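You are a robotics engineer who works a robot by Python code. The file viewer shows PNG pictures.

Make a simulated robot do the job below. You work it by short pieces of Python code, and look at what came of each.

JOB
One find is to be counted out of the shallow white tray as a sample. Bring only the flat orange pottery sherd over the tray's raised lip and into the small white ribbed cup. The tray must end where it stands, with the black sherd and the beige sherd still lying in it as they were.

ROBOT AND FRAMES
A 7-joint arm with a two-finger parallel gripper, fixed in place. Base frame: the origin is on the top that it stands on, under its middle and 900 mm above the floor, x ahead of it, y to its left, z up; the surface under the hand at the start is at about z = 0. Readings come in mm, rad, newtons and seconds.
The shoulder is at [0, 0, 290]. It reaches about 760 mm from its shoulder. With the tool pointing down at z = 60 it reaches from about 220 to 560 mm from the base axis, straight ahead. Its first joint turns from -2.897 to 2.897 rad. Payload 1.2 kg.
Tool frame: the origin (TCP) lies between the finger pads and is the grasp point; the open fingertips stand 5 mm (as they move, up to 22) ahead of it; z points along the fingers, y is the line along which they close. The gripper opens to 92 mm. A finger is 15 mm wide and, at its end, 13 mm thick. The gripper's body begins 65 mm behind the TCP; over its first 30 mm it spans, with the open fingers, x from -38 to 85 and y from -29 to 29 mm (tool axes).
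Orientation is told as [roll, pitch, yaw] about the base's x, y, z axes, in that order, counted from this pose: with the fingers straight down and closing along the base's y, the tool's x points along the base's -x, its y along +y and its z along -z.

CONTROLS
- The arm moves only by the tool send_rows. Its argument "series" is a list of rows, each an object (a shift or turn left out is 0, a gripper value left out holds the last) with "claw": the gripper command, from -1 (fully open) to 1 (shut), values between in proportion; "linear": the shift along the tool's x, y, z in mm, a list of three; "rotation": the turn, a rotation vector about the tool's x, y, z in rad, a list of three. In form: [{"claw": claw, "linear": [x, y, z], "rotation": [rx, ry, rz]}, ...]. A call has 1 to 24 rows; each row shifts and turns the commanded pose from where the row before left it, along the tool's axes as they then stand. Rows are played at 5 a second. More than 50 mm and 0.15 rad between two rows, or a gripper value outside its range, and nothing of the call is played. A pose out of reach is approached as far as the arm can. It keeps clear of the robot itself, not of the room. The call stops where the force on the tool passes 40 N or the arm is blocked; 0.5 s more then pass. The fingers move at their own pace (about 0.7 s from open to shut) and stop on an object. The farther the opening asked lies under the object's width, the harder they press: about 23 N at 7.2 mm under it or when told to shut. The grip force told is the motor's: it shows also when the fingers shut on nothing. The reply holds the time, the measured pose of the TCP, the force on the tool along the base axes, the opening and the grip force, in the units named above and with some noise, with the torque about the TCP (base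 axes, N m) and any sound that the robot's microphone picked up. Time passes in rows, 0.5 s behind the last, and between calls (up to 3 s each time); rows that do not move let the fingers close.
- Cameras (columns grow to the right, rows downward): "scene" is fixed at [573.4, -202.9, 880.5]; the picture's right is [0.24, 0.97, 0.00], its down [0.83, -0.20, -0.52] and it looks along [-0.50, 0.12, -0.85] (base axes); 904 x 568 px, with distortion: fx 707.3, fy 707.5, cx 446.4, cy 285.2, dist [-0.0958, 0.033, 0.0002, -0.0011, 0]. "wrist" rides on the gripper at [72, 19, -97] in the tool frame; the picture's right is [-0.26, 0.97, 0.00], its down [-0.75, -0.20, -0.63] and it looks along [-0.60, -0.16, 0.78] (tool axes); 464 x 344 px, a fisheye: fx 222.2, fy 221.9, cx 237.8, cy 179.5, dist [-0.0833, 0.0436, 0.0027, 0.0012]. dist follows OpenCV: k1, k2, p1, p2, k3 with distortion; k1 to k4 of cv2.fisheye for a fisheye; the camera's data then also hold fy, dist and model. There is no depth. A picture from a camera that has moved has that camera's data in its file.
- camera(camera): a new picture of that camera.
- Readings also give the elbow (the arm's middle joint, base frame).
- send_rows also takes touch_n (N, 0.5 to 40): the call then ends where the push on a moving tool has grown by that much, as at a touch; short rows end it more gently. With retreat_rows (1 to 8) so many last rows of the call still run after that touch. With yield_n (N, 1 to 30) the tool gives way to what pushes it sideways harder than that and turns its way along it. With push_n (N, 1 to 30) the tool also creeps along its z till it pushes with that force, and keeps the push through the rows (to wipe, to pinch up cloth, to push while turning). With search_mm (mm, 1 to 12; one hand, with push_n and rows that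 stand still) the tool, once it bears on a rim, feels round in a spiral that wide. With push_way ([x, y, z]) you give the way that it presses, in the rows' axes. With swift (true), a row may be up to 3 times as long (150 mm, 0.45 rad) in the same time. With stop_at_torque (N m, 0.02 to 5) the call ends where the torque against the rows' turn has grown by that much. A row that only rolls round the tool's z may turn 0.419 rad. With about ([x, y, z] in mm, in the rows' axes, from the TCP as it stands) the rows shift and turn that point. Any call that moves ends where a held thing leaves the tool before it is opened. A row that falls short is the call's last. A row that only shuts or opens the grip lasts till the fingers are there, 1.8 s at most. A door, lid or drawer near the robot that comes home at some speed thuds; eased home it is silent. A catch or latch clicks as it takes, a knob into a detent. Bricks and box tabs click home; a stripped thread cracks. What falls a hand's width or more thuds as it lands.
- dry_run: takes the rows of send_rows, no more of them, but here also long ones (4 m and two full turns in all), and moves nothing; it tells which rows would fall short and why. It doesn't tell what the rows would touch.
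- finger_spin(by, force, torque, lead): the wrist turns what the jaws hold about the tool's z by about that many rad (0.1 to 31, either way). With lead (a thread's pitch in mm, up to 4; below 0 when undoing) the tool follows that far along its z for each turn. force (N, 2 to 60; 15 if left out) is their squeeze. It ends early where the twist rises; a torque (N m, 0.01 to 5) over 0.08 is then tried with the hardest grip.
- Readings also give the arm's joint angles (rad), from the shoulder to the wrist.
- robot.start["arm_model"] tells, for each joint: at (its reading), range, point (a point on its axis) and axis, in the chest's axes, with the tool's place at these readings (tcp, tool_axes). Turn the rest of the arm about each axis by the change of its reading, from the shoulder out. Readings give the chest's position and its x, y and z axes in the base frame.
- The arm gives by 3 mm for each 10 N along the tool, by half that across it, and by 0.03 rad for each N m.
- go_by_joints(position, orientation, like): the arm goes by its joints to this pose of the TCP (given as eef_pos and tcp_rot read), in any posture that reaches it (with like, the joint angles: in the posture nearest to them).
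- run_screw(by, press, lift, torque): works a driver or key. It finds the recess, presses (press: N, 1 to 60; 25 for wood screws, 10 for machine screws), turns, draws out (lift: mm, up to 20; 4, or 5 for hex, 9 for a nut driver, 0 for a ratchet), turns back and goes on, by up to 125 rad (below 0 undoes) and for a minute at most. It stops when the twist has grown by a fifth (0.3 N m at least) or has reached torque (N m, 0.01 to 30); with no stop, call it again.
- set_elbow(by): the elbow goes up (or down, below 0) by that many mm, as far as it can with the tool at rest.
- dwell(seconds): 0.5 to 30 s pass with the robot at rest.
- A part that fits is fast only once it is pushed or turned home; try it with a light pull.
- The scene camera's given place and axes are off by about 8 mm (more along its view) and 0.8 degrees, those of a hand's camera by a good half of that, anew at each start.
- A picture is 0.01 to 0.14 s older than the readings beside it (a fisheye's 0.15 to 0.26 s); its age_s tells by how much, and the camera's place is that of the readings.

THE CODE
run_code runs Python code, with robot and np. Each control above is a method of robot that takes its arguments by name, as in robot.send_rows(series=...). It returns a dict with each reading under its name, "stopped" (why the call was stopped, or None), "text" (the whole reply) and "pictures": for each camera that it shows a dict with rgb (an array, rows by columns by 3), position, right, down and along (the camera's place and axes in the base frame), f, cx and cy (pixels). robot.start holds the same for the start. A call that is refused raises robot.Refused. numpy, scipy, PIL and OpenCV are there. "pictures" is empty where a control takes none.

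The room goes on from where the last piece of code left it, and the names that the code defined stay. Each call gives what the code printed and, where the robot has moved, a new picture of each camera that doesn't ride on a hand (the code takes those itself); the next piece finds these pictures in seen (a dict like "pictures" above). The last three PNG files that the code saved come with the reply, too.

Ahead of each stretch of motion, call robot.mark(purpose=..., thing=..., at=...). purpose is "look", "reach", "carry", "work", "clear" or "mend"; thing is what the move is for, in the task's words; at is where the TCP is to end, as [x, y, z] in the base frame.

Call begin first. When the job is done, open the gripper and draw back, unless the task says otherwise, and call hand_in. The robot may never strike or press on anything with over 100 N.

Request:
begin()

```text
The code runs in /workdir/runs/start0.
t: 0.0
eef_pos: [172.4, -353.7, 317.3]
tcp_rot: [0.0, 0.0, -0.001]
contact_force: [-0.4, -0.7, 0.5]
torque: [-0.01, 0.05, 0.03]
opening: 92.3
grip_force: 0.0
joint angles: [1.037, 0.344, -0.141, 1.487, -0.185, 1.311, -0.99]
elbow: [59.6, -107.2, 554.7]
chest position: [-1.1, 0.2, 290.8]
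chest axes: [[1.0, 0.0, 0.0], [0.0, 1.0, 0.0], [0.0, 0.0, 1.0]]
at 0 s; pictures: scene
```

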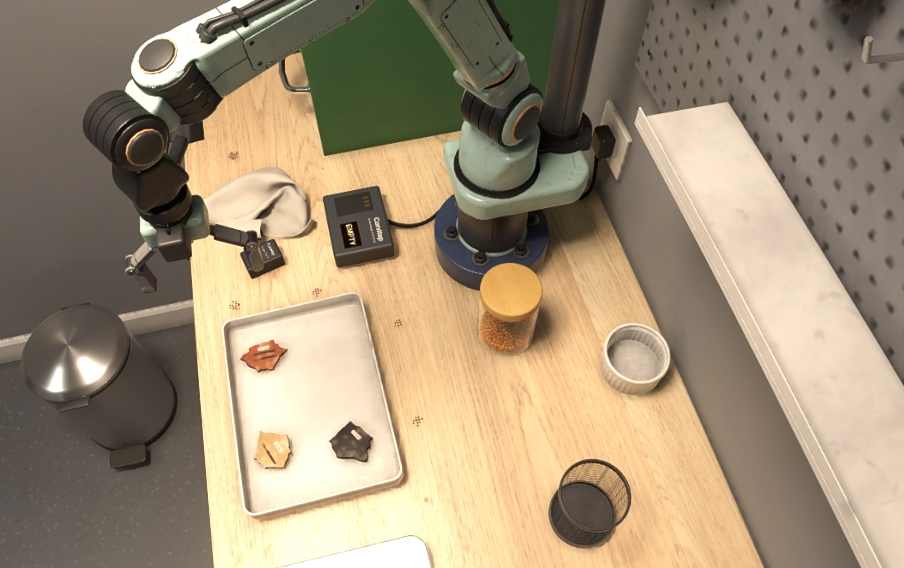

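```python
import cv2, json
from PIL import Image
s=robot.start
for k,v in s.items():
    if k!='pictures': print(k, v)
for k,p in s['pictures'].items():
    print(k,{a:b for a,b in p.items() if a!='rgb'})
p=s['pictures']['scene']
im=Image.fromarray(p['rgb'])
im.crop((200,270,440,530)).resize((960,1040),Image.LANCZOS).save('a.png')
w=robot.camera(camera='wrist')
pw=w['pictures']['wrist']
print({a:b for a,b in pw.items() if a!='rgb'})
Image.fromarray(pw['rgb']).resize((928,688),Image.LANCZOS).save('w.png')
im.crop((460,240,700,420)).resize((960,720),Image.LANCZOS).save('b.png')
```

```text
stopped None
text t: 0.0
eef_pos: [172.4, -353.7, 317.3]
tcp_rot: [0.0, 0.0, -0.001]
contact_force: [-0.4, -0.7, 0.5]
torque: [-0.01, 0.05, 0.03]
opening: 92.3
grip_force: 0.0
joint angles: [1.037, 0.344, -0.141, 1.487, -0.185, 1.311, -0.99]
elbow: [59.6, -107.2, 554.7]
chest position: [-1.1, 0.2, 290.8]
chest axes: [[1.0, 0.0, 0.0], [0.0, 1.0, 0.0], [0.0, 0.0, 1.0]]
t 0.0
eef_pos [172.4, -353.7, 317.3]
tcp_rot [0.0, 0.0, -0.001]
contact_force [-0.4, -0.7, 0.5]
torque [-0.01, 0.05, 0.03]
opening 92.3
grip_force 0.0
joint angles [1.037, 0.344, -0.141, 1.487, -0.185, 1.311, -0.99]
elbow [59.6, -107.2, 554.7]
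chest position [-1.1, 0.2, 290.8]
chest axes [[1.0, 0.0, 0.0], [0.0, 1.0, 0.0], [0.0, 0.0, 1.0]]
arm_model {'at': [1.03603, 0.344, -0.14085, 1.48632, -0.185, 1.31022, -0.98995], 'range': [[-2.86234, 2.86234], [-1.46608, 2.05949], [-2.56563, 2.56563], [0.03491, 2.56563], [-1.46608, 1.46608], [-2.00713, 2.00713], [-3.00197, 3.00197]], 'point': [[0.0, 0.0, -100.0], [0.0, 0.0, 0.0], [15.0, -25.2, 81.9], [60.5, -110.4, 263.0], [144.1, -310.1, 237.3], [172.7, -353.7, 223.4], [172.7, -353.7, 153.4]], 'axis': [[0.0, 0.0, -1.0], [0.8603, 0.5097, 0.0], [0.1719, -0.2902, 0.9414], [0.9192, 0.3909, -0.0474], [-0.1414, 0.2154, -0.9662], [0.8359, 0.5488, 0.0], [0.0, 0.0, -1.0]], 'slides': [False, False, False, False, False, False, False], 'tcp': [172.7, -353.7, 27.4], 'tool_axes': [[-1.0, 0.0, 0.0], [0.0, 1.0, 0.0], [0.0, 0.0, -1.0]]}
scene {'position': array([ 573.4, -202.9,  880.5]), 'right': array([0.2372, 0.9715, 0.    ]), 'down': array([ 0.8305, -0.2028, -0.5188]), 'along': array([-0.504 ,  0.1231, -0.8549]), 'f': 707.3, 'cx': 446.4, 'cy': 285.2, 'fy': 707.5, 'dist': array([-0.0958,  0.033 ,  0.0002, -0.0011,  0.    ]), 'model': 'radial', 'age_s': 0.126}
wrist {'position': array([ 101. , -334.9,  414.6]), 'right': array([ 0.2604,  0.9655, -0.0014]), 'down': array([ 0.7542, -0.2025,  0.6246]), 'along': array([ 0.6027, -0.1638, -0.781 ]), 'f': 222.2, 'cx': 237.8, 'cy': 179.5, 'fy': 221.9, 'dist': array([-0.0833,  0.0436,  0.0027,  0.0012]), 'model': 'fisheye', 'age_s': 0.216}
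{'position': array([ 101. , -334.9,  414.6]), 'right': array([ 0.2604,  0.9655, -0.0014]), 'down': array([ 0.7542, -0.2025,  0.6246]), 'along': array([ 0.6027, -0.1638, -0.781 ]), 'f': 222.2, 'cx': 237.8, 'cy': 179.5, 'fy': 221.9, 'dist': array([-0.0833,  0.0436,  0.0027,  0.0012]), 'model': 'fisheye', 'age_s': 0.216}
at 0 s; pictures: a.png, w.png, b.png
```

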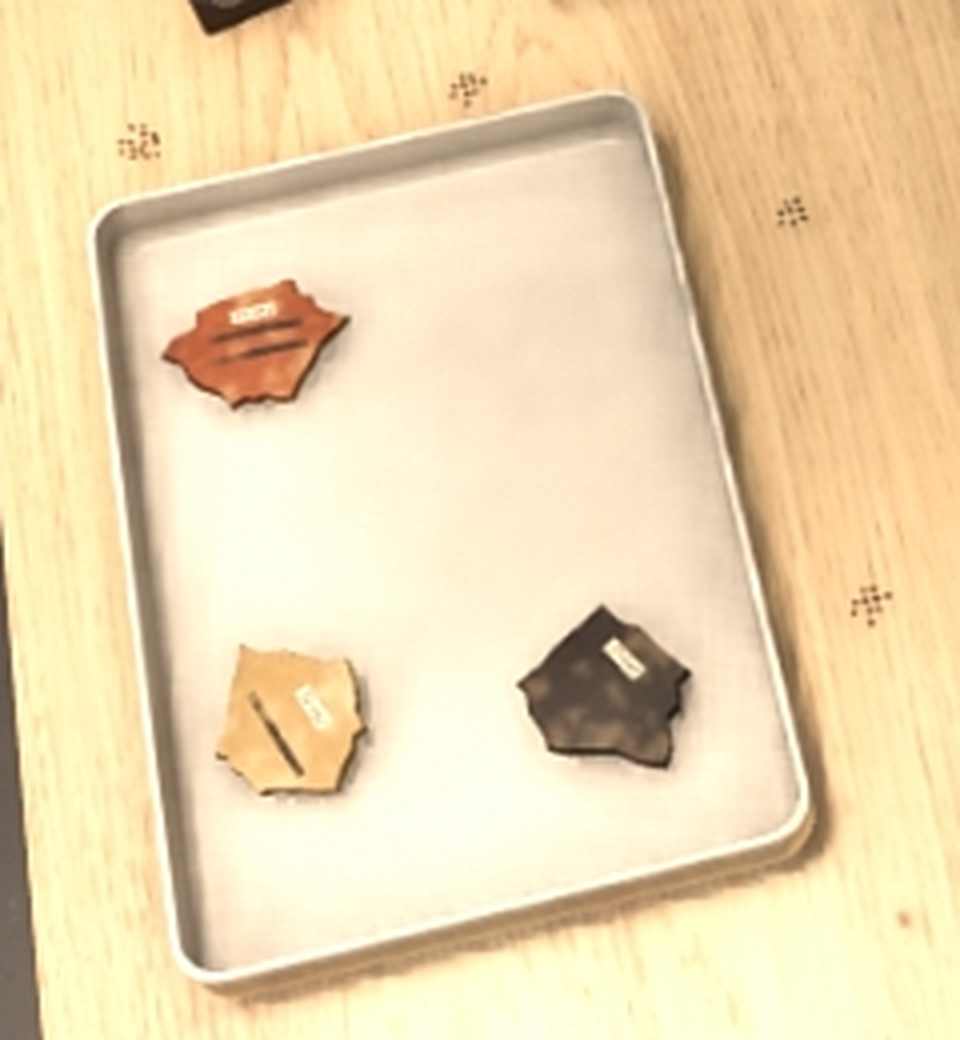

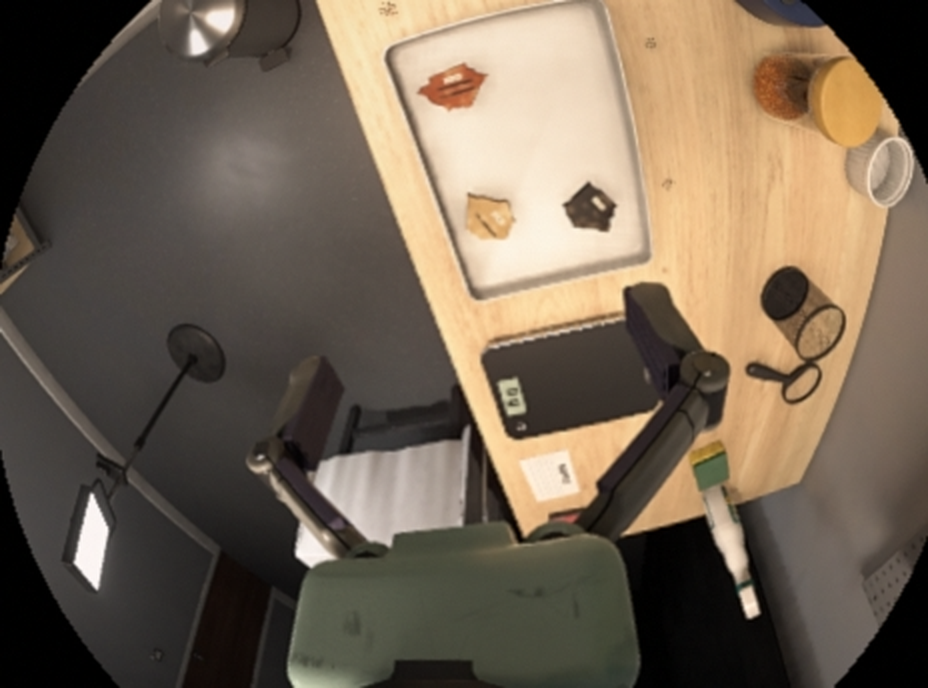

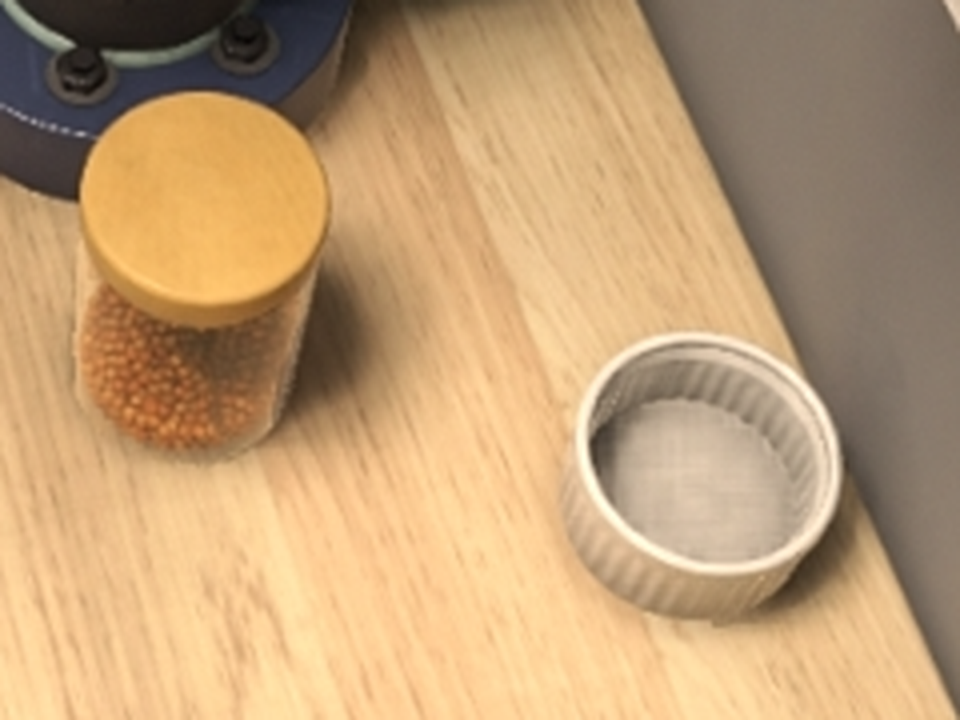

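```python
from scipy.spatial.transform import Rotation as Rot
def Kmat(p): return np.array([[p['f'],0,p['cx']],[0,p['fy'],p['cy']],[0,0,1.]])
def Rcam(p): return np.stack([p['right'],p['down'],p['along']],1)
def ray(p,uv):
    uv=np.array(uv,float).reshape(-1,1,2)
    if p['model']=='fisheye': n=cv2.fisheye.undistortPoints(uv,Kmat(p),np.array(p['dist'],float))
    else: n=cv2.undistortPoints(uv,Kmat(p),np.array(p['dist'],float))
    n=n.reshape(-1,2); d=np.c_[n,np.ones(len(n))]@Rcam(p).T
    return d/np.linalg.norm(d,axis=1,keepdims=True)
def onz(p,uv,z):
    d=ray(p,uv); o=np.array(p['position'])
    return o+d*((z-o[2])/d[:,2:3])
def proj(p,P):
    P=(np.array(P,float).reshape(-1,3)-p['position'])@Rcam(p)
    if p['model']=='fisheye': u,_=cv2.fisheye.projectPoints(P.reshape(-1,1,3),np.zeros(3),np.zeros(3),Kmat(p),np.array(p['dist'],float))
    else: u,_=cv2.projectPoints(P.reshape(-1,1,3),np.zeros(3),np.zeros(3),Kmat(p),np.array(p['dist'],float))
    return u.reshape(-1,2)
def tri(obs):
    A=np.zeros((3,3));b=np.zeros(3);L=[]
    for p,uv in obs:
        d=ray(p,uv)[0];M=np.eye(3)-np.outer(d,d);A+=M;b+=M@p['position'];L.append((M,p['position']))
    X=np.linalg.solve(A,b)
    return X.round(1),[round(float(np.linalg.norm(M@(X-o))),1) for M,o in L]
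np.set_printoptions(suppress=True,precision=3,linewidth=150)
ps=s['pictures']['scene']; pw0=pw
A=lambda x,y:(200+(x+.5)/4-.5,270+(y+.5)/4-.5)
B=lambda x,y:(460+(x+.5)/4-.5,240+(y+.5)/4-.5)
W=lambda x,y:((x+.5)/2-.5,(y+.5)/2-.5)
for n,a,b in [('orange L',A(163,355),W(419,92)),('orange R',A(349,319),W(487,76)),('label',A(253,314),W(453,78)),('blk label',A(624,657),W(597,202)),('beige lab',A(313,708),W(499,214)),('dots1',A(140,143),W(388,9)),('dots2',A(793,211),W(650,43)),('dots3',A(871,603),W(668,184)),('cup',B(708,454),W(888,171)),('jar',B(205,198),W(850,100))]:
    print(n,tri([(ps,a),(pw0,b)]), onz(ps,a,0),onz(pw0,b,0))
print('tray',onz(ps,[A(95,210),A(635,90),A(810,835),A(185,985)],18))
print('orange',onz(ps,[A(*q) for q in [(163,355),(195,328),(198,311),(250,291),(293,280),(298,292),(349,319),(322,345),(294,399),(235,405),(187,375)]],6))
print('cup rim',onz(ps,[B(*q) for q in [(576,440),(692,335),(840,465),(720,572)]],45))
Image.fromarray(pw0['rgb']).crop((180,0,340,160)).resize((960,960),Image.LANCZOS).save('w.png')
Image.fromarray(pw0['rgb']).crop((354,10,464,130)).resize((880,960),Image.LANCZOS).save('w2.png')
im.crop((80,130,320,320)).resize((960,760),Image.LANCZOS).save('b.png')
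```

```text
orange L (array([ 107.5, -384. ,   10.5]), [5.6, 5.6]) [[ 101.623 -380.447    0.   ]] [[ 108.368 -390.966    0.   ]]
orange R (array([ 108.5, -321.4,    7.1]), [6.9, 6.9]) [[ 102.941 -315.672    0.   ]] [[ 110.396 -328.004    0.   ]]
label (array([ 103. , -351.2,   16.2]), [5.8, 5.8]) [[  93.169 -348.158    0.   ]] [[ 104.215 -357.788    0.   ]]
blk label (array([ 252. , -249.5,   11.6]), [6.3, 6.3]) [[ 245.544 -244.013    0.   ]] [[ 258.128 -253.315    0.   ]]
beige lab (array([ 244.6, -347.4,   12.4]), [4.5, 4.5]) [[ 239.303 -344.962    0.   ]] [[ 249.874 -352.406    0.   ]]
dots1 (array([  18.3, -386.5,    4.7]), [6.5, 6.5]) [[  14.91  -380.868    0.   ]] [[  18.118 -393.663    0.   ]]
dots2 (array([  98.1, -161.5,   -6.4]), [5.7, 5.7]) [[  97.685 -157.227    0.   ]] [[ 101.068 -169.371    0.   ]]
dots3 (array([ 248.7, -167.3,   -1.2]), [5.9, 5.9]) [[ 246.303 -162.07     0.   ]] [[ 250.36  -173.389    0.   ]]
cup (array([241.4, 136.5,  36.1]), [3.8, 3.8]) [[223.904 154.14    0.   ]] [[256.674 176.368   0.   ]]
jar (array([146. , -15.5, 107.1]), [3.6, 3.6]) [[83.003 13.309  0.   ]] [[164.373  90.417   0.   ]]
tray [[  49.647 -395.048   18.   ]
 [  46.446 -202.822   18.   ]
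 [ 322.188 -197.57    18.   ]
 [ 323.905 -391.008   18.   ]]
orange [[ 104.838 -379.237    6.   ]
 [  97.111 -367.408    6.   ]
 [  90.812 -365.742    6.   ]
 [  87.314 -347.226    6.   ]
 [  86.562 -332.086    6.   ]
 [  91.624 -330.924    6.   ]
 [ 106.147 -314.904    6.   ]
 [ 113.844 -325.225    6.   ]
 [ 131.837 -337.016    6.   ]
 [ 129.382 -356.936    6.   ]
 [ 114.335 -371.867    6.   ]]
cup rim [[226.323  95.067  45.   ]
 [198.811 147.021  45.   ]
 [256.238 177.196  45.   ]
 [282.167 124.207  45.   ]]
at 0 s; pictures: w.png, w2.png, b.png
```

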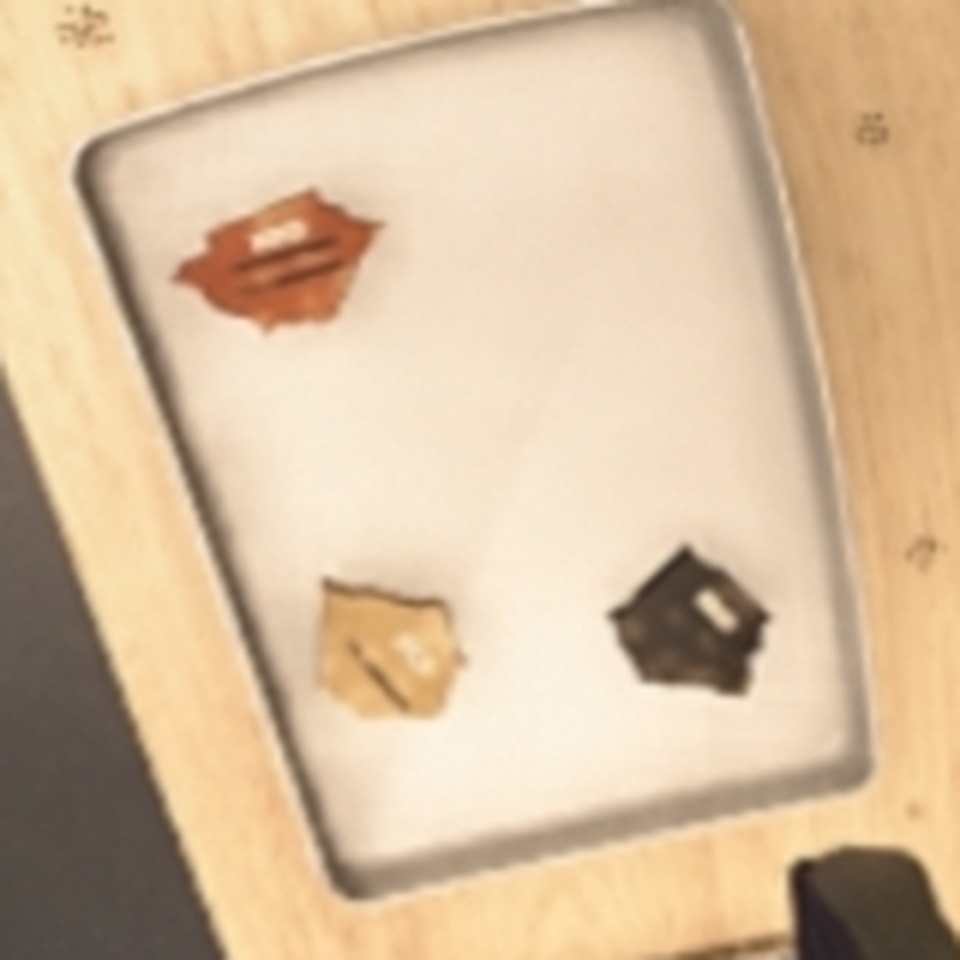

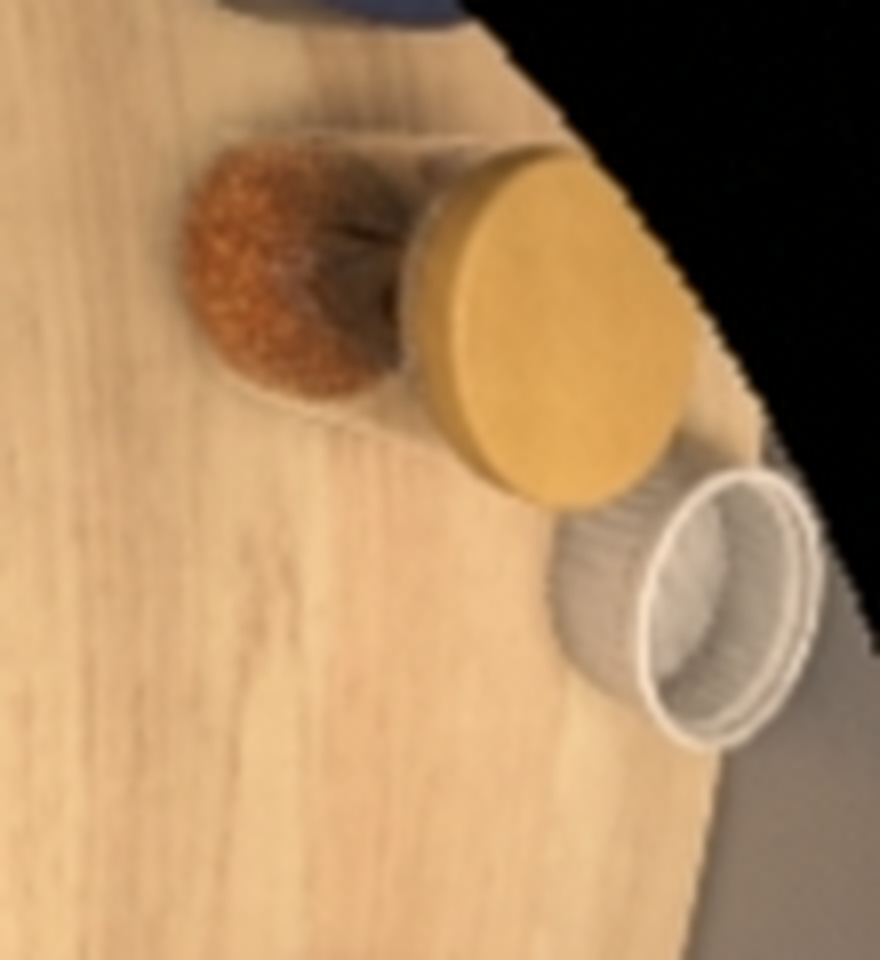

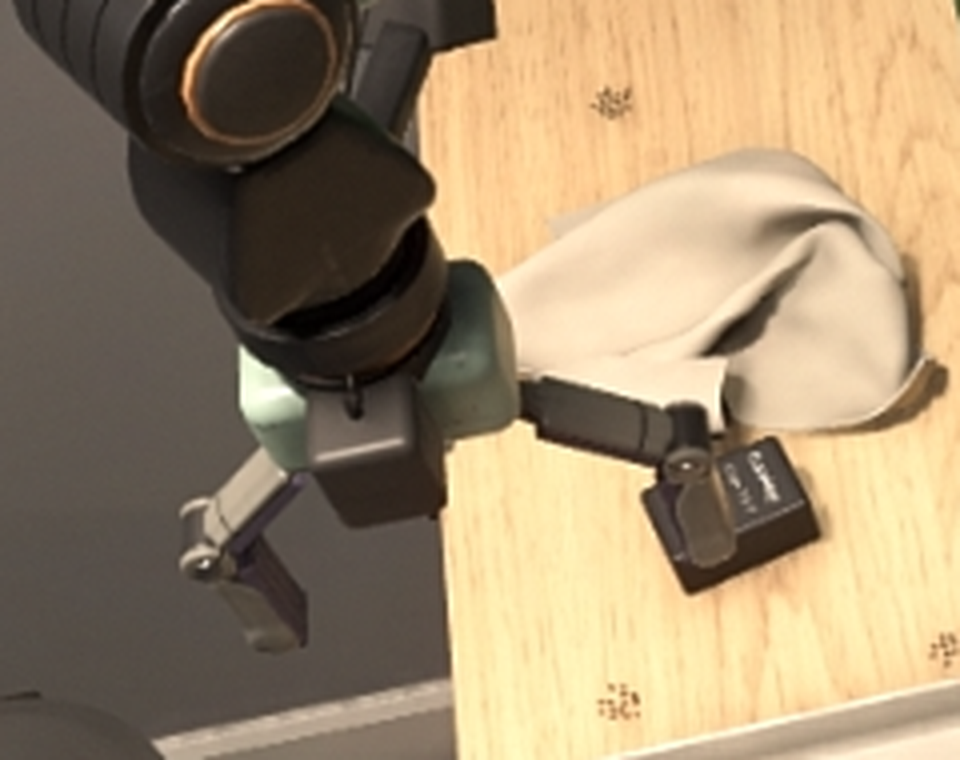

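```python
print('table edge',onz(ps,[(600,200),(680,380),(760,560)],0))
def ony(p,uv,y):
    d=ray(p,uv); o=np.array(p['position'])
    return o+d*((y-o[1])/d[:,1:2])
for y in (190,200,220,250):
    q=ony(ps,[(728,103),(903,385),(637,60),(620,180)],y); print(y,q)
    print(' front',onz(ps,[(637,112),(648,115),(862,560),(885,560)],q[0,2]))
im.crop((540,0,904,300)).resize((1092,900),Image.LANCZOS).save('a.png')
Image.fromarray(pw0['rgb']).crop((110,120,400,344)).resize((1160,896),Image.LANCZOS).save('w.png')
R0=np.diag([-1.,1,-1])
def Rtool(rpy): return Rot.from_euler('xyz',rpy).as_matrix()@R0
T=np.array(s['eef_pos']);R=Rtool(s['tcp_rot'])
pts=np.array([[x,y,5] for y in(-46,46) for x in(-7.5,7.5)])
print(proj(pw0,T+pts@R.T)); print(proj(ps,T+pts@R.T))
```

```text
table edge [[-41.166 197.408   0.   ]
 [276.556 197.418   0.   ]
 [521.92  200.553   0.   ]]
190 [[143.453 190.    387.207]
 [456.286 190.    390.641]
 [-37.494 190.    287.695]
 [  5.276 190.    105.711]]
 front [[135.1    95.199 387.207]
 [141.283 104.249 387.207]
 [563.678  92.548 387.207]
 [568.082 108.428 387.207]]
200 [[132.51  200.    374.652]
 [453.305 200.    378.173]
 [-53.042 200.    272.607]
 [ -9.184 200.     85.991]]
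 front [[123.945 102.787 374.652]
 [130.285 112.066 374.652]
 [563.43  100.068 374.652]
 [567.947 116.352 374.652]]
220 [[110.624 220.    349.542]
 [447.343 220.    353.238]
 [-84.139 220.    242.431]
 [-38.104 220.     46.551]]
 front [[101.634 117.961 349.542]
 [108.288 127.701 349.542]
 [562.935 115.107 349.542]
 [567.676 132.2   349.542]]
250 [[  77.796  250.     311.876]
 [ 438.401  250.     315.834]
 [-130.784  250.     197.167]
 [ -81.483  250.     -12.608]]
 front [[ 68.167 140.722 311.876]
 [ 75.294 151.154 311.876]
 [562.193 137.666 311.876]
 [567.27  155.971 311.876]]
[[172.874 192.962]
 [162.713 175.213]
 [317.8   162.72 ]
 [316.296 140.949]]
[[146.055 293.516]
 [145.769 280.421]
 [242.168 273.987]
 [240.814 261.222]]
at 0 s; pictures: a.png, w.png
```

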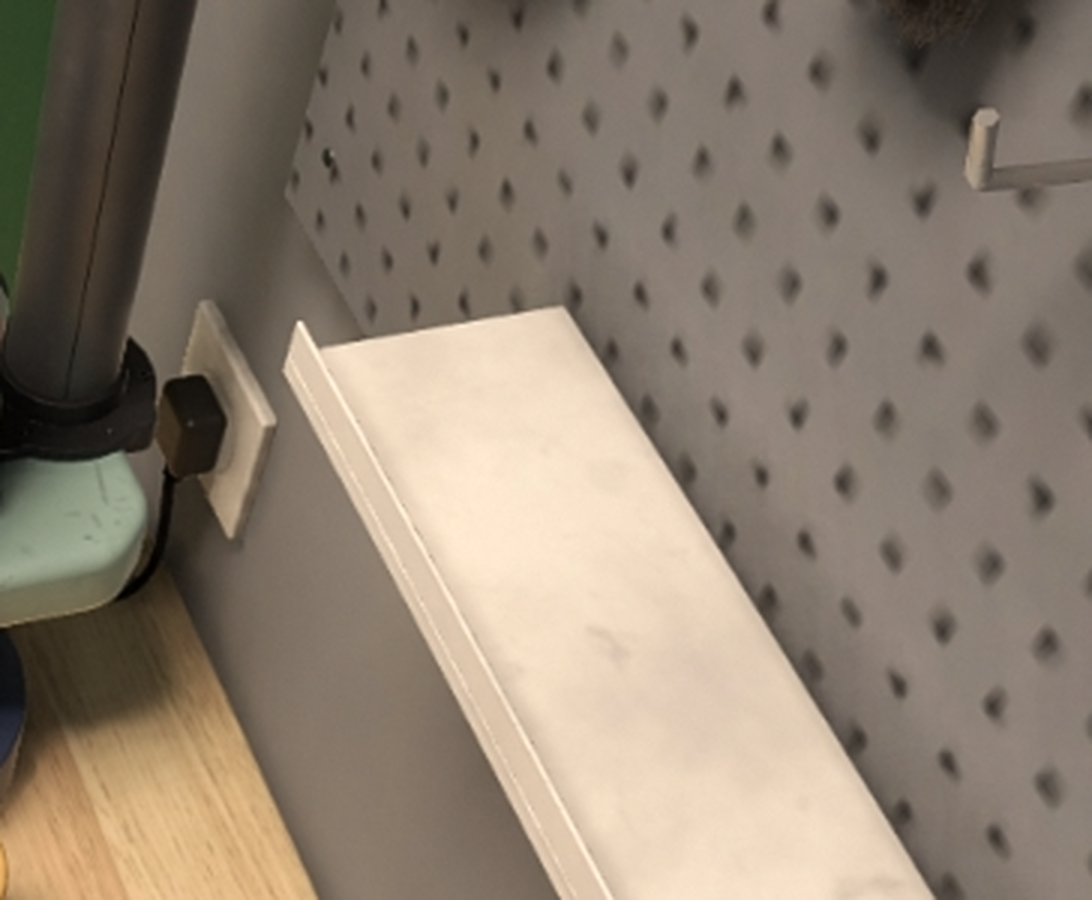

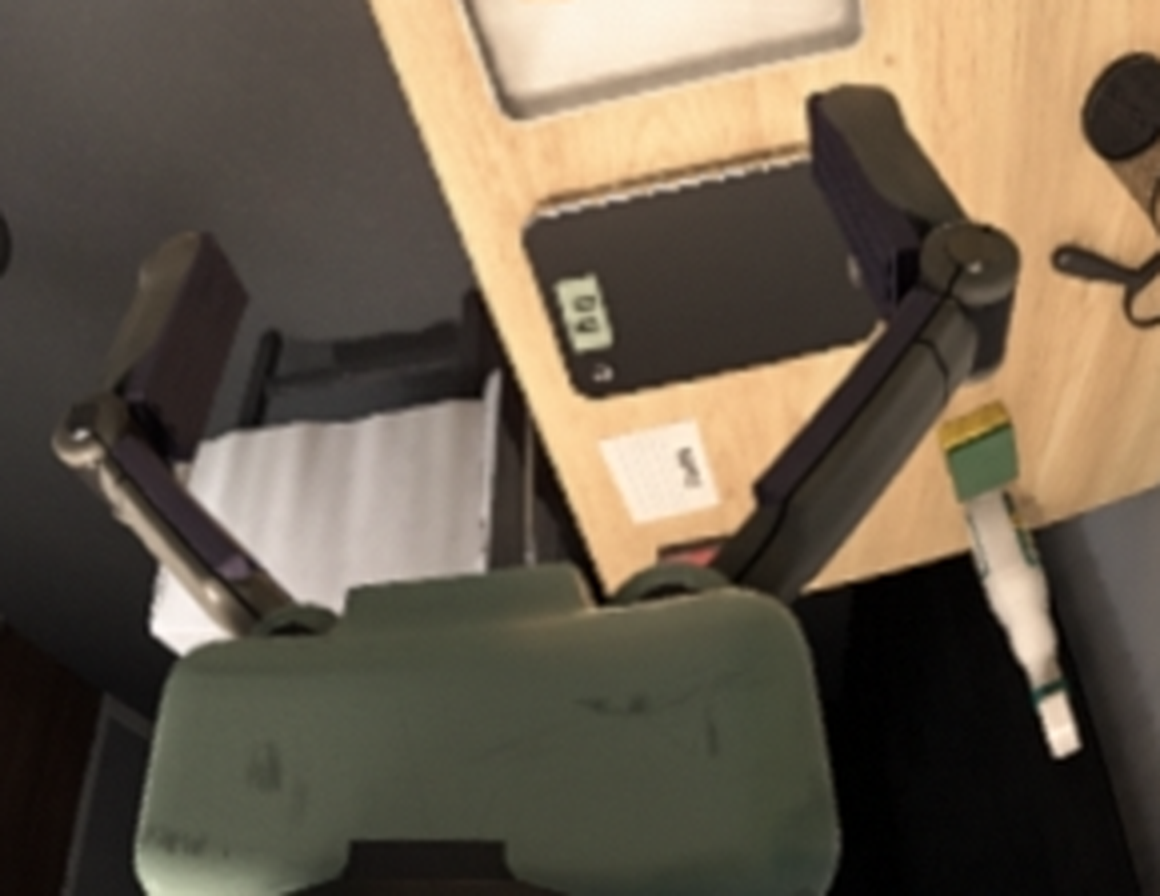

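```python
from scipy.optimize import least_squares
am=s['arm_model']; q0=np.array(am['at']); AP=np.array(am['point']); AX=np.array(am['axis']); AX/=np.linalg.norm(AX,axis=1,keepdims=True); RNG=np.array(am['range'])
CH=np.array([0,0,290.])
def fk(q):
    Rm=np.eye(3);t=np.zeros(3);P=[];Ax=[]
    for i in range(7):
        P.append(Rm@AP[i]+t+CH);Ax.append(Rm@AX[i])
        Ri=Rot.from_rotvec(AX[i]*(q[i]-q0[i])).as_matrix()
        t=t+Rm@(AP[i]-Ri@AP[i]);Rm=Rm@Ri
    return Rm@np.array(am['tcp'])+t+CH, Rm@np.array(am['tool_axes']).T, np.array(P), np.array(Ax)
print(fk(np.zeros(7)))
def ik(T,R,qi,q3=None):
    def f(q):
        t,r,_,_=fk(q)
        e=np.r_[t-T,300*Rot.from_matrix(r@R.T).as_rotvec()]
        return np.r_[e,100*(q[2]-q3)] if q3 is not None else np.r_[e,0.3*(q-qi)]
    o=least_squares(f,np.clip(qi,RNG[:,0]+1e-3,RNG[:,1]-1e-3),bounds=(RNG[:,0],RNG[:,1]))
    return o.x,np.linalg.norm(o.fun[:6])
def boxd(P,lo,hi): return np.linalg.norm(np.maximum(0,np.maximum(lo-P,P-hi)),axis=-1)
LO=np.array([130,90,355.]);HI=np.array([900,200,410.])
def clear(q):
    t,r,P,_=fk(q); ch=[P[1],P[3],P[4],P[5],P[6]]
    return [round(float(boxd(np.linspace(ch[i],ch[i+1],30),LO,HI).min())) for i in range(4)]
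for z in (30,90):
  for q3 in (-1.2,-.8,-.4,0,.4,.6,.8,1.0,1.2,1.4):
    q,e=ik(np.array([241,136,z]),Rtool([0,0,np.pi/2]),np.array([-.5-q3*.5,.4,q3,2,0,1,-2]),q3)
    print(z,q3,q,round(e,1),fk(q)[2][3],clear(q))
t,r,P,Ax=fk(q0)
img=ps['rgb'].copy()
u=proj(ps,np.vstack([P,t]))
for a,b in zip(u[:-1],u[1:]): cv2.line(img,tuple(a.astype(int)),tuple(b.astype(int)),(255,0,0),1)
for a,X in zip(u,np.vstack([P,t])):
    cv2.circle(img,tuple(a.astype(int)),int(707*40/((X-ps['position'])@ps['along'])),(0,0,255),1)
Image.fromarray(img).resize((1356,852)).save('a.png')
print(robot.dry_run(series=[{'linear':[64,0,190],'rotation':[0,0,-1.57]}]))
```

```text
(array([   0.032,   -0.016, 1045.927]), array([[ 1., -0., -0.],
       [ 0.,  1.,  0.],
       [ 0., -0.,  1.]]), array([[  0.   ,   0.   , 190.   ],
       [  0.   ,   0.   , 290.   ],
       [ -0.013,   0.06 , 376.992],
       [ 30.056,  -0.   , 580.025],
       [  0.047,   0.004, 795.963],
       [  0.041,  -0.016, 849.927],
       [  0.038,  -0.016, 919.927]]), array([[ 0.,  0., -1.],
       [-0.,  1.,  0.],
       [ 0., -0.,  1.],
       [-0.,  1., -0.],
       [ 1.,  0.,  0.],
       [-0.,  1., -0.],
       [-0.,  0.,  1.]]))
30 -1.2 [-1.325  1.202 -1.2    2.281 -1.057  0.053 -0.9  ] 0.0 [ 93.977 259.397 384.321] [54, 16, 75, 129]
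30 -0.8 [-1.107  0.901 -0.8    2.294 -0.601  0.104 -0.962] 0.0 [126.837 205.276 453.675] [29, 0, 75, 129]
30 -0.4 [-0.822  0.755 -0.4    2.299 -0.272  0.124 -1.013] 0.0 [157.562 152.428 482.241] [25, 0, 75, 129]
30 0 [-0.514  0.712  0.     2.3   -0.     0.129 -1.057] 0.0 [184.913 104.383 489.823] [25, 0, 75, 129]
30 0.4 [-0.205  0.755  0.4    2.299  0.272  0.124 -1.101] 0.0 [211.911  56.148 482.252] [53, 0, 75, 129]
30 0.6 [-0.058  0.812  0.6    2.297  0.425  0.116 -1.125] 0.0 [226.208  30.23  471.484] [69, 0, 75, 129]
30 0.8 [ 0.079  0.901  0.8    2.294  0.601  0.104 -1.152] 0.0 [241.27    2.553 453.717] [88, 11, 75, 129]
30 1.0 [ 0.2    1.028  1.     2.289  0.808  0.085 -1.182] 0.0 [256.648 -26.296 425.875] [103, 26, 75, 129]
30 1.2 [ 0.297  1.202  1.2    2.281  1.056  0.053 -1.214] 0.0 [270.624 -53.545 384.433] [117, 44, 75, 129]
30 1.4 [ 0.358  1.42   1.4    2.269  1.344  0.007 -1.243] 0.0 [279.664 -73.054 328.385] [130, 63, 75, 129]
90 -1.2 [-1.345  0.875 -1.2    2.319 -0.841  0.284 -0.948] 0.0 [ 78.598 217.495 467.577] [70, 0, 17, 69]
90 -0.8 [-1.12   0.629 -0.8    2.327 -0.459  0.312 -0.995] 0.0 [101.088 159.286 512.317] [69, 0, 18, 69]
90 -0.4 [-0.828  0.518 -0.4    2.33  -0.205  0.322 -1.029] 0.0 [121.99  115.639 528.249] [63, 0, 18, 69]
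90 0 [-0.514  0.487  0.     2.33  -0.     0.324 -1.057] 0.0 [141.299  79.762 532.262] [66, 0, 18, 69]
90 0.4 [-0.199  0.518  0.4    2.33   0.205  0.322 -1.085] 0.0 [162.034  44.701 528.257] [74, 0, 18, 69]
90 0.6 [-0.049  0.561  0.6    2.329  0.322  0.319 -1.101] 0.0 [174.226  25.536 522.408] [81, 0, 18, 69]
90 0.8 [ 0.092  0.628  0.8    2.327  0.459  0.313 -1.119] 0.0 [188.584   4.273 512.348] [90, 0, 18, 69]
90 1.0 [ 0.217  0.729  1.     2.325  0.627  0.302 -1.141] 0.0 [205.946 -19.53  495.491] [102, 0, 17, 69]
90 1.2 [ 0.318  0.874  1.2    2.32   0.84   0.284 -1.166] 0.0 [226.767 -45.042 467.68 ] [114, 0, 17, 69]
90 1.4 [ 0.381  1.072  1.4    2.312  1.107  0.255 -1.194] 0.0 [249.735 -68.189 424.184] [122, 0, 17, 69]
{'stopped': None, 'text': 'every row is in reach', 'every row is in reach': '', 'pictures': {}}
at 0 s; pictures: scene, a.png
```

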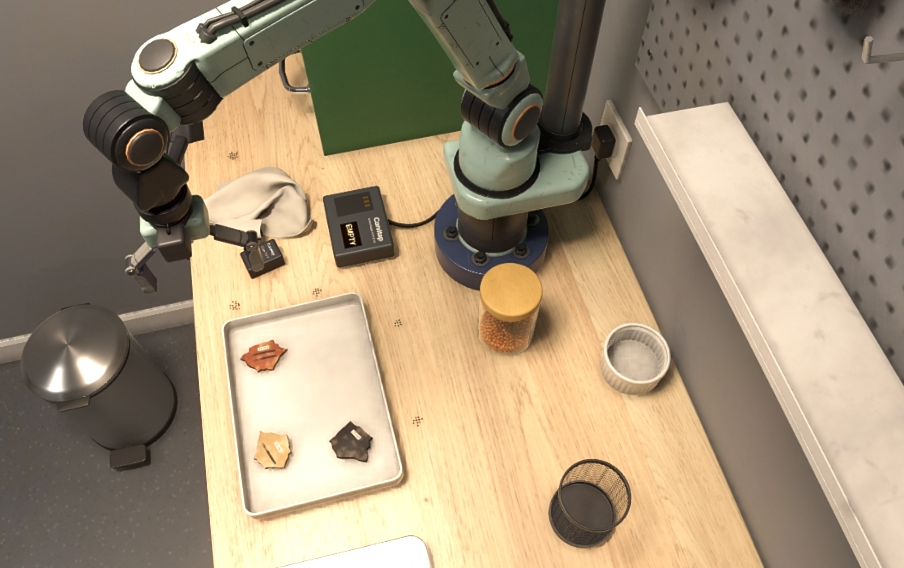

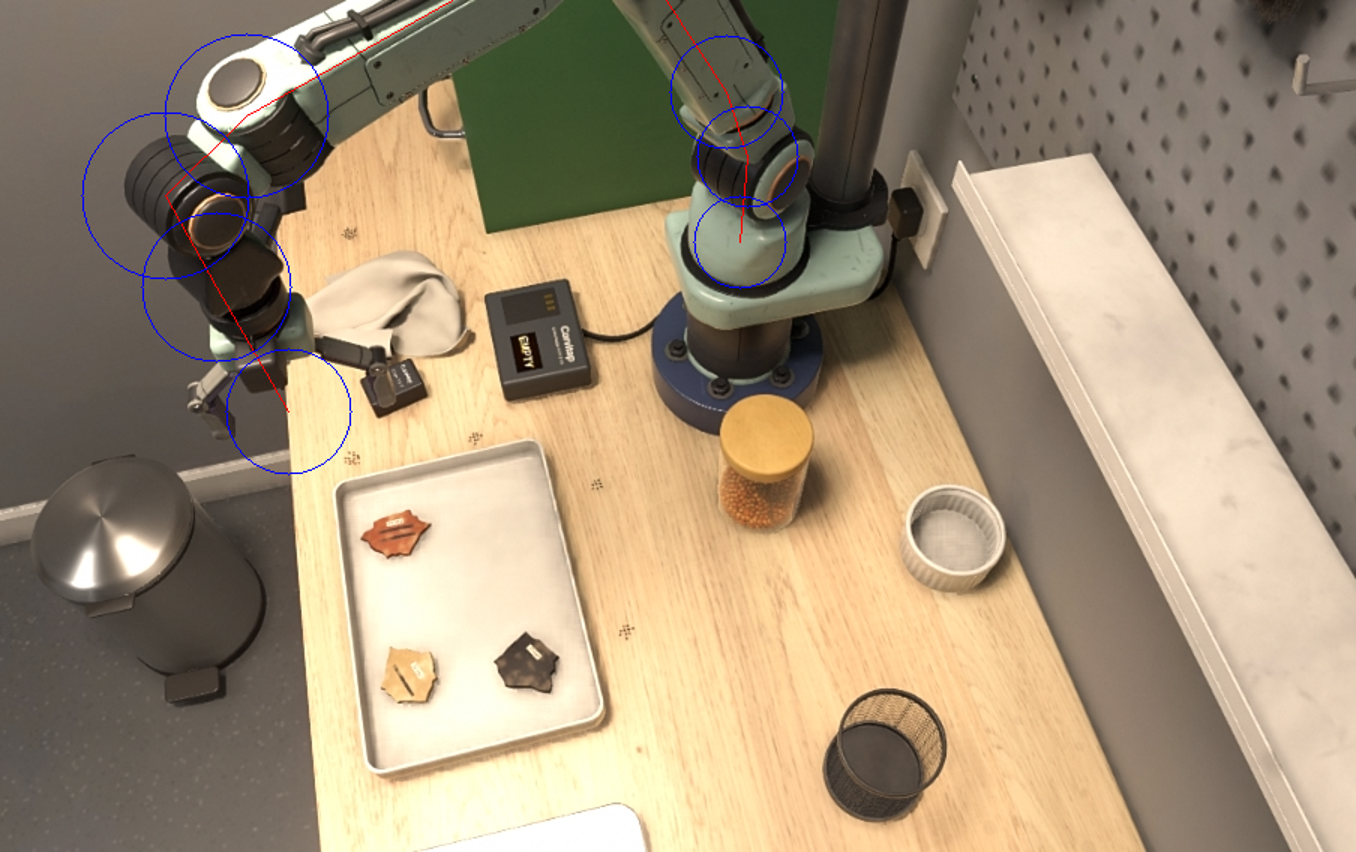

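```python
LO=np.array([130,85,360.])
def Rl(yaw,lean):  # lean about base x: wrist goes to -y
    return Rot.from_euler('x',lean,degrees=True).as_matrix()@Rtool([0,0,np.radians(yaw)])
for lean in (10,15,20,25,30):
 for z in (30,85):
  for q3 in (0,.4,.8,1.1):
    q,e=ik(np.array([241,134,z]),Rl(90,lean),np.array([-.5+q3*.5,.6,q3,2.3,0,.2,-1]),q3)
    print(lean,z,q3,q,round(e,1),fk(q)[2][3].round(),clear(q))
for yaw in (90,-90):
 for q3 in (-.14,.4,.8):
  for z in (20,120):
    q,e=ik(np.array([108,-351,z]),Rl(yaw,0),np.array([1.2,.6,q3,2,0,.4,-1-np.radians(yaw)]),q3); print(yaw,z,q,round(e,1))
```

```text
10 30 0 [-0.36   0.714 -0.     2.36  -0.163  0.006 -1.205] 0.0 [199.  75. 490.] [38, 1, 84, 137]
10 30 0.4 [-0.046  0.757  0.4    2.36   0.106  0.007 -1.238] 0.0 [218.  22. 482.] [71, 21, 84, 137]
10 30 0.8 [ 0.244  0.905  0.8    2.358  0.433 -0.002 -1.277] 0.0 [239. -37. 453.] [104, 45, 84, 137]
10 30 1.1 [ 0.422  1.118  1.1    2.353  0.761 -0.022 -1.313] 0.0 [254. -85. 405.] [125, 64, 84, 137]
10 85 0 [-0.359  0.495  0.     2.393 -0.166  0.189 -1.175] 0.0 [154.  58. 531.] [67, 3, 30, 82]
10 85 0.4 [-0.041  0.526  0.4    2.394  0.036  0.19  -1.194] 0.0 [169.  19. 527.] [82, 8, 30, 82]
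10 85 0.8 [ 0.254  0.638  0.8    2.393  0.288  0.187 -1.217] 0.0 [189. -27. 510.] [103, 14, 30, 82]
10 85 1.1 [ 0.438  0.81   1.1    2.391  0.555  0.179 -1.24 ] 0.0 [210. -69. 480.] [121, 20, 30, 82]
15 30 0 [-0.28   0.729  0.     2.379 -0.252 -0.039 -1.291] 0.0 [207.  60. 486.] [47, 19, 90, 141]
15 30 0.4 [ 0.035  0.772  0.4    2.38   0.022 -0.036 -1.321] 0.0 [223.   4. 478.] [82, 41, 90, 141]
15 30 0.8 [ 0.327  0.924  0.8    2.379  0.354 -0.041 -1.356] 0.0 [238. -58. 448.] [113, 64, 90, 141]
15 30 1.1 [ 0.507  1.141  1.1    2.375  0.687 -0.057 -1.39 ] 0.0 [ 249. -107.  398.] [134, 81, 90, 141]
15 85 0 [-0.28   0.504  0.     2.416 -0.254  0.143 -1.245] 0.0 [160.  46. 529.] [70, 22, 39, 86]
15 85 0.4 [ 0.039  0.537  0.4    2.416 -0.05   0.145 -1.26 ] 0.0 [172.   5. 525.] [89, 27, 39, 86]
15 85 0.8 [ 0.335  0.651  0.8    2.416  0.204  0.144 -1.279] 0.0 [189. -43. 508.] [112, 33, 39, 86]
15 85 1.1 [ 0.519  0.825  1.1    2.415  0.475  0.138 -1.299] 0.0 [206. -87. 477.] [129, 37, 39, 86]
20 30 0 [-0.199  0.753  0.     2.392 -0.343 -0.07  -1.385] 0.0 [216.  43. 481.] [56, 38, 102, 147]
20 30 0.4 [ 0.118  0.798  0.4    2.393 -0.062 -0.066 -1.412] 0.0 [227. -15. 473.] [93, 62, 102, 147]
20 30 0.8 [ 0.412  0.954  0.8    2.392  0.279 -0.069 -1.446] 0.0 [237. -80. 441.] [123, 85, 102, 147]
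20 30 1.1 [ 0.594  1.178  1.1    2.389  0.621 -0.081 -1.478] 0.0 [ 241. -131.  388.] [143, 99, 102, 147]
20 85 0 [-0.198  0.525  0.     2.433 -0.344  0.105 -1.323] 0.0 [168.  34. 526.] [74, 40, 56, 93]
20 85 0.4 [ 0.12   0.558  0.4    2.434 -0.134  0.108 -1.335] 0.0 [177. -10. 521.] [96, 47, 56, 93]
20 85 0.8 [ 0.417  0.676  0.8    2.434  0.127  0.108 -1.351] 0.0 [190. -60. 503.] [120, 53, 55, 93]
20 85 1.1 [ 0.601  0.855  1.1    2.433  0.404  0.104 -1.367] 0.0 [ 203. -107.  470.] [136, 55, 55, 93]
25 30 0 [-0.117  0.787  0.     2.397 -0.435 -0.088 -1.483] 0.0 [225.  26. 474.] [67, 57, 118, 156]
25 30 0.4 [ 0.201  0.834  0.4    2.399 -0.143 -0.081 -1.509] 0.0 [231. -35. 464.] [104, 84, 118, 156]
25 30 0.8 [ 0.497  0.995  0.8    2.399  0.21  -0.082 -1.542] 0.0 [ 234. -103.  430.] [132, 107, 118, 156]
25 30 1.1 [ 0.681  1.227  1.1    2.396  0.563 -0.092 -1.574] 0.0 [ 233. -154.  375.] [151, 118, 118, 156]
25 85 0 [-0.117  0.555  0.     2.446 -0.435  0.079 -1.405] 0.0 [177.  21. 521.] [78, 59, 75, 103]
25 85 0.4 [ 0.201  0.59   0.4    2.446 -0.215  0.082 -1.416] 0.0 [183. -25. 516.] [103, 68, 75, 103]
25 85 0.8 [ 0.497  0.713  0.8    2.447  0.058  0.083 -1.43 ] 0.0 [191. -79. 496.] [128, 74, 75, 103]
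25 85 1.1 [ 0.681  0.9    1.1    2.446  0.344  0.08  -1.445] 0.0 [ 200. -127.  460.] [143, 75, 75, 103]
30 30 0 [-0.037  0.828  0.     2.396 -0.526 -0.09  -1.58 ] 0.0 [234.   9. 464.] [79, 76, 137, 168]
30 30 0.4 [ 0.283  0.877  0.4    2.398 -0.22  -0.082 -1.608] 0.0 [234. -56. 454.] [113, 107, 137, 168]
30 30 0.8 [ 0.582  1.046  0.8    2.399  0.149 -0.081 -1.643] 0.0 [ 230. -126.  417.] [140, 130, 137, 168]
30 30 1.1 [ 0.768  1.286  1.1    2.397  0.515 -0.09  -1.676] 0.0 [ 222. -177.  358.] [158, 137, 137, 168]
30 85 0 [-0.037  0.595  0.     2.452 -0.524  0.064 -1.491] 0.0 [187.   7. 513.] [84, 77, 96, 116]
30 85 0.4 [ 0.28   0.632  0.4    2.453 -0.292  0.067 -1.501] 0.0 [189. -42. 508.] [111, 88, 96, 116]
30 85 0.8 [ 0.575  0.762  0.8    2.453 -0.004  0.069 -1.514] 0.0 [193. -99. 485.] [135, 95, 96, 116]
30 85 1.1 [ 0.758  0.957  1.1    2.453  0.295  0.067 -1.528] 0.0 [ 196. -149.  446.] [150, 96, 96, 116]
90 20 [ 1.177  0.868 -0.14   1.901 -0.115  0.376 -2.796] 0.0
90 120 [ 1.175  0.583 -0.14   1.932 -0.095  0.629 -2.806] 0.0
90 20 [ 1.541  0.907  0.4    1.896  0.334  0.36  -2.979] 0.0
90 120 [ 1.548  0.612  0.4    1.928  0.279  0.62  -2.95 ] 0.0
90 20 [ 1.699  0.98   0.692  1.929  0.598  0.285 -3.002] 16.1
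90 120 [ 1.756  0.686  0.743  1.949  0.535  0.568 -3.002] 9.8
-90 20 [ 1.177  0.868 -0.14   1.901 -0.115  0.376  0.345] 0.0
-90 120 [ 1.175  0.583 -0.14   1.932 -0.095  0.629  0.335] 0.0
-90 20 [1.541 0.907 0.4   1.896 0.334 0.36  0.163] 0.0
-90 120 [1.548 0.612 0.4   1.928 0.279 0.62  0.191] 0.0
-90 20 [1.783 1.052 0.8   1.876 0.709 0.296 0.015] 0.0
-90 120 [1.795 0.726 0.8   1.914 0.606 0.581 0.069] 0.0
at 0 s; pictures: none, as the robot has not moved
```

```python
from scipy.spatial.transform import Slerp
def pose(r): return np.array(r['eef_pos'],float),Rtool(r['tcp_rot'])
def claw(w): return float(np.clip(1-2*w/92.,-1,1))
def mkrows(T,R,poses,claws=None):
    rows=[]
    for i,(t,r) in enumerate(poses):
        row={'linear':(R.T@(t-T)).tolist(),'rotation':Rot.from_matrix(R.T@r).as_rotvec().tolist()}
        if claws is not None: row['claw']=float(claws[i] if np.ndim(claws) else claws)
        rows.append(row);T,R=t,r
    return rows
def line(T,R,T1,R1,n,ease=True):
    u=np.arange(1,n+1)/n
    if ease: u=.5-.5*np.cos(np.pi*u)
    sl=Slerp([0,1],Rot.from_matrix([R,R1]))
    return [(T+(np.array(T1)-T)*a,sl(a).as_matrix()) for a in u]
def wpic(name='w.png',crop=None,k=2):
    w=robot.camera(camera='wrist');p=w['pictures']['wrist'];i=Image.fromarray(p['rgb'])
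    if crop:i=i.crop(crop)
    i.resize((i.width*k,i.height*k),Image.LANCZOS).save(name);return p
T,R=pose(s)
Tc,Rc=np.array([108,-352,100.]),Rl(90,0)
rows=mkrows(T,R,line(T,R,Tc,Rc,17),claw(64))
print(robot.dry_run(series=rows)['text'])
robot.mark(purpose='reach',thing='flat orange pottery sherd',at=Tc.tolist())
r1=robot.send_rows(series=rows);print(r1['text'])
pw1=wpic()
```

```text
every row is in reach
t: 3.8
eef_pos: [108.3, -352.6, 100.9]
tcp_rot: [0.003, -0.003, 1.572]
contact_force: [0.5, 0.3, -0.1]
torque: [-0.02, 0.01, -0.03]
opening: 63.8
grip_force: 0.0
joint angles: [0.901, 0.705, -0.553, 1.916, -0.412, 0.564, -2.684]
elbow: [119.7, -173.1, 494.7]
joints allow a turn about the tool's z of: [5.934, -0.349]
chest position: [-1.1, 0.2, 290.8]
chest axes: [[1.0, 0.0, 0.0], [0.0, 1.0, 0.0], [0.0, 0.0, 1.0]]
at 4 s; pictures: scene, w.png
```

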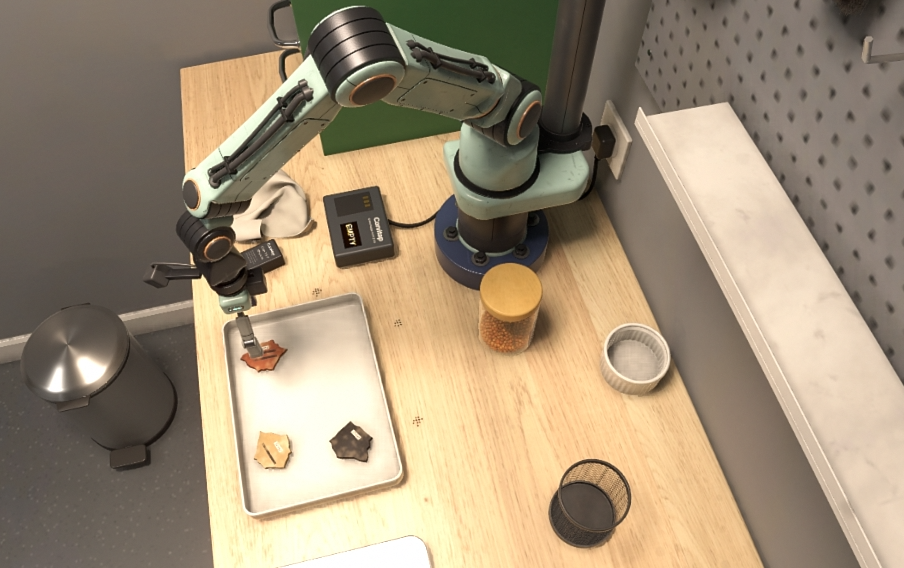

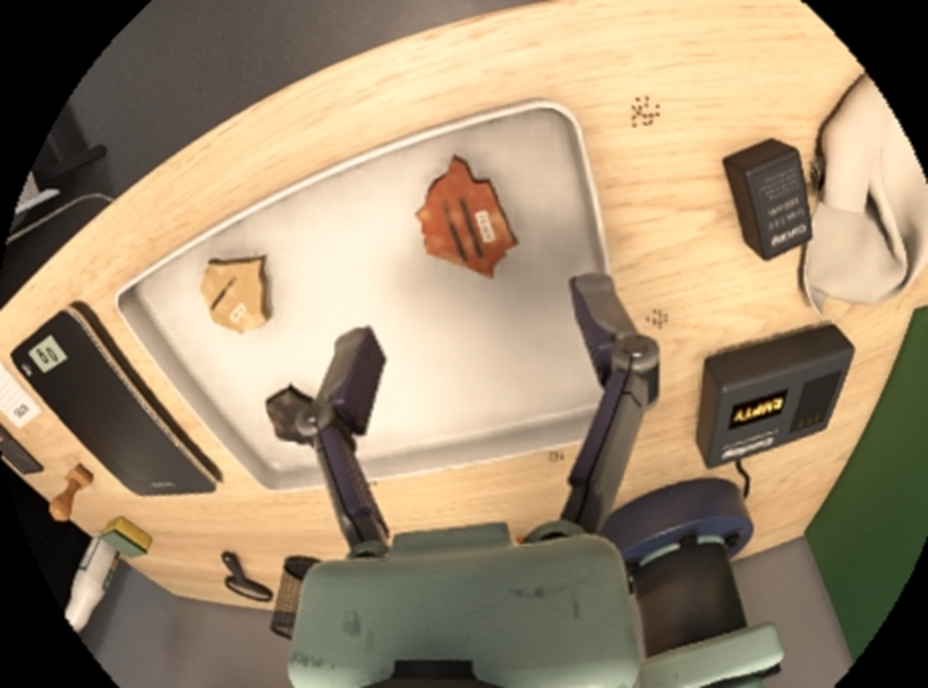

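```python
def avgpic(cam,n=6):
    P=[robot.camera(camera=cam)['pictures'][cam] for _ in range(n)]
    p=dict(P[0]);p['rgb']=np.mean([x['rgb'] for x in P],0).round().astype(np.uint8)
    for k in('position','right','down','along'):p[k]=np.mean([x[k] for x in P],0)
    return p
def zoom(p,box,k,name,pts=None):
    i=Image.fromarray(p['rgb']).crop(box);i=np.array(i.resize((i.width*k,i.height*k),Image.BICUBIC))
    if pts is not None:
        for u in pts: cv2.circle(i,(int(round((u[0]-box[0]+.5)*k-.5)),int(round((u[1]-box[1]+.5)*k-.5))),3,(0,255,255),-1)
    Image.fromarray(i).save(name)
    return lambda x,y:(box[0]+(x+.5)/k-.5,box[1]+(y+.5)/k-.5)
pw1=avgpic('wrist',3); ps1=seen['scene']
Z1=zoom(pw1,(190,65,280,155),10,'a.png')
Z2=zoom(pw1,(140,120,340,240),6,'b.png')
Z3=zoom(ps1,(200,280,310,390),9,'c.png')
```

```text
at 4 s; pictures: a.png, b.png, c.png
```

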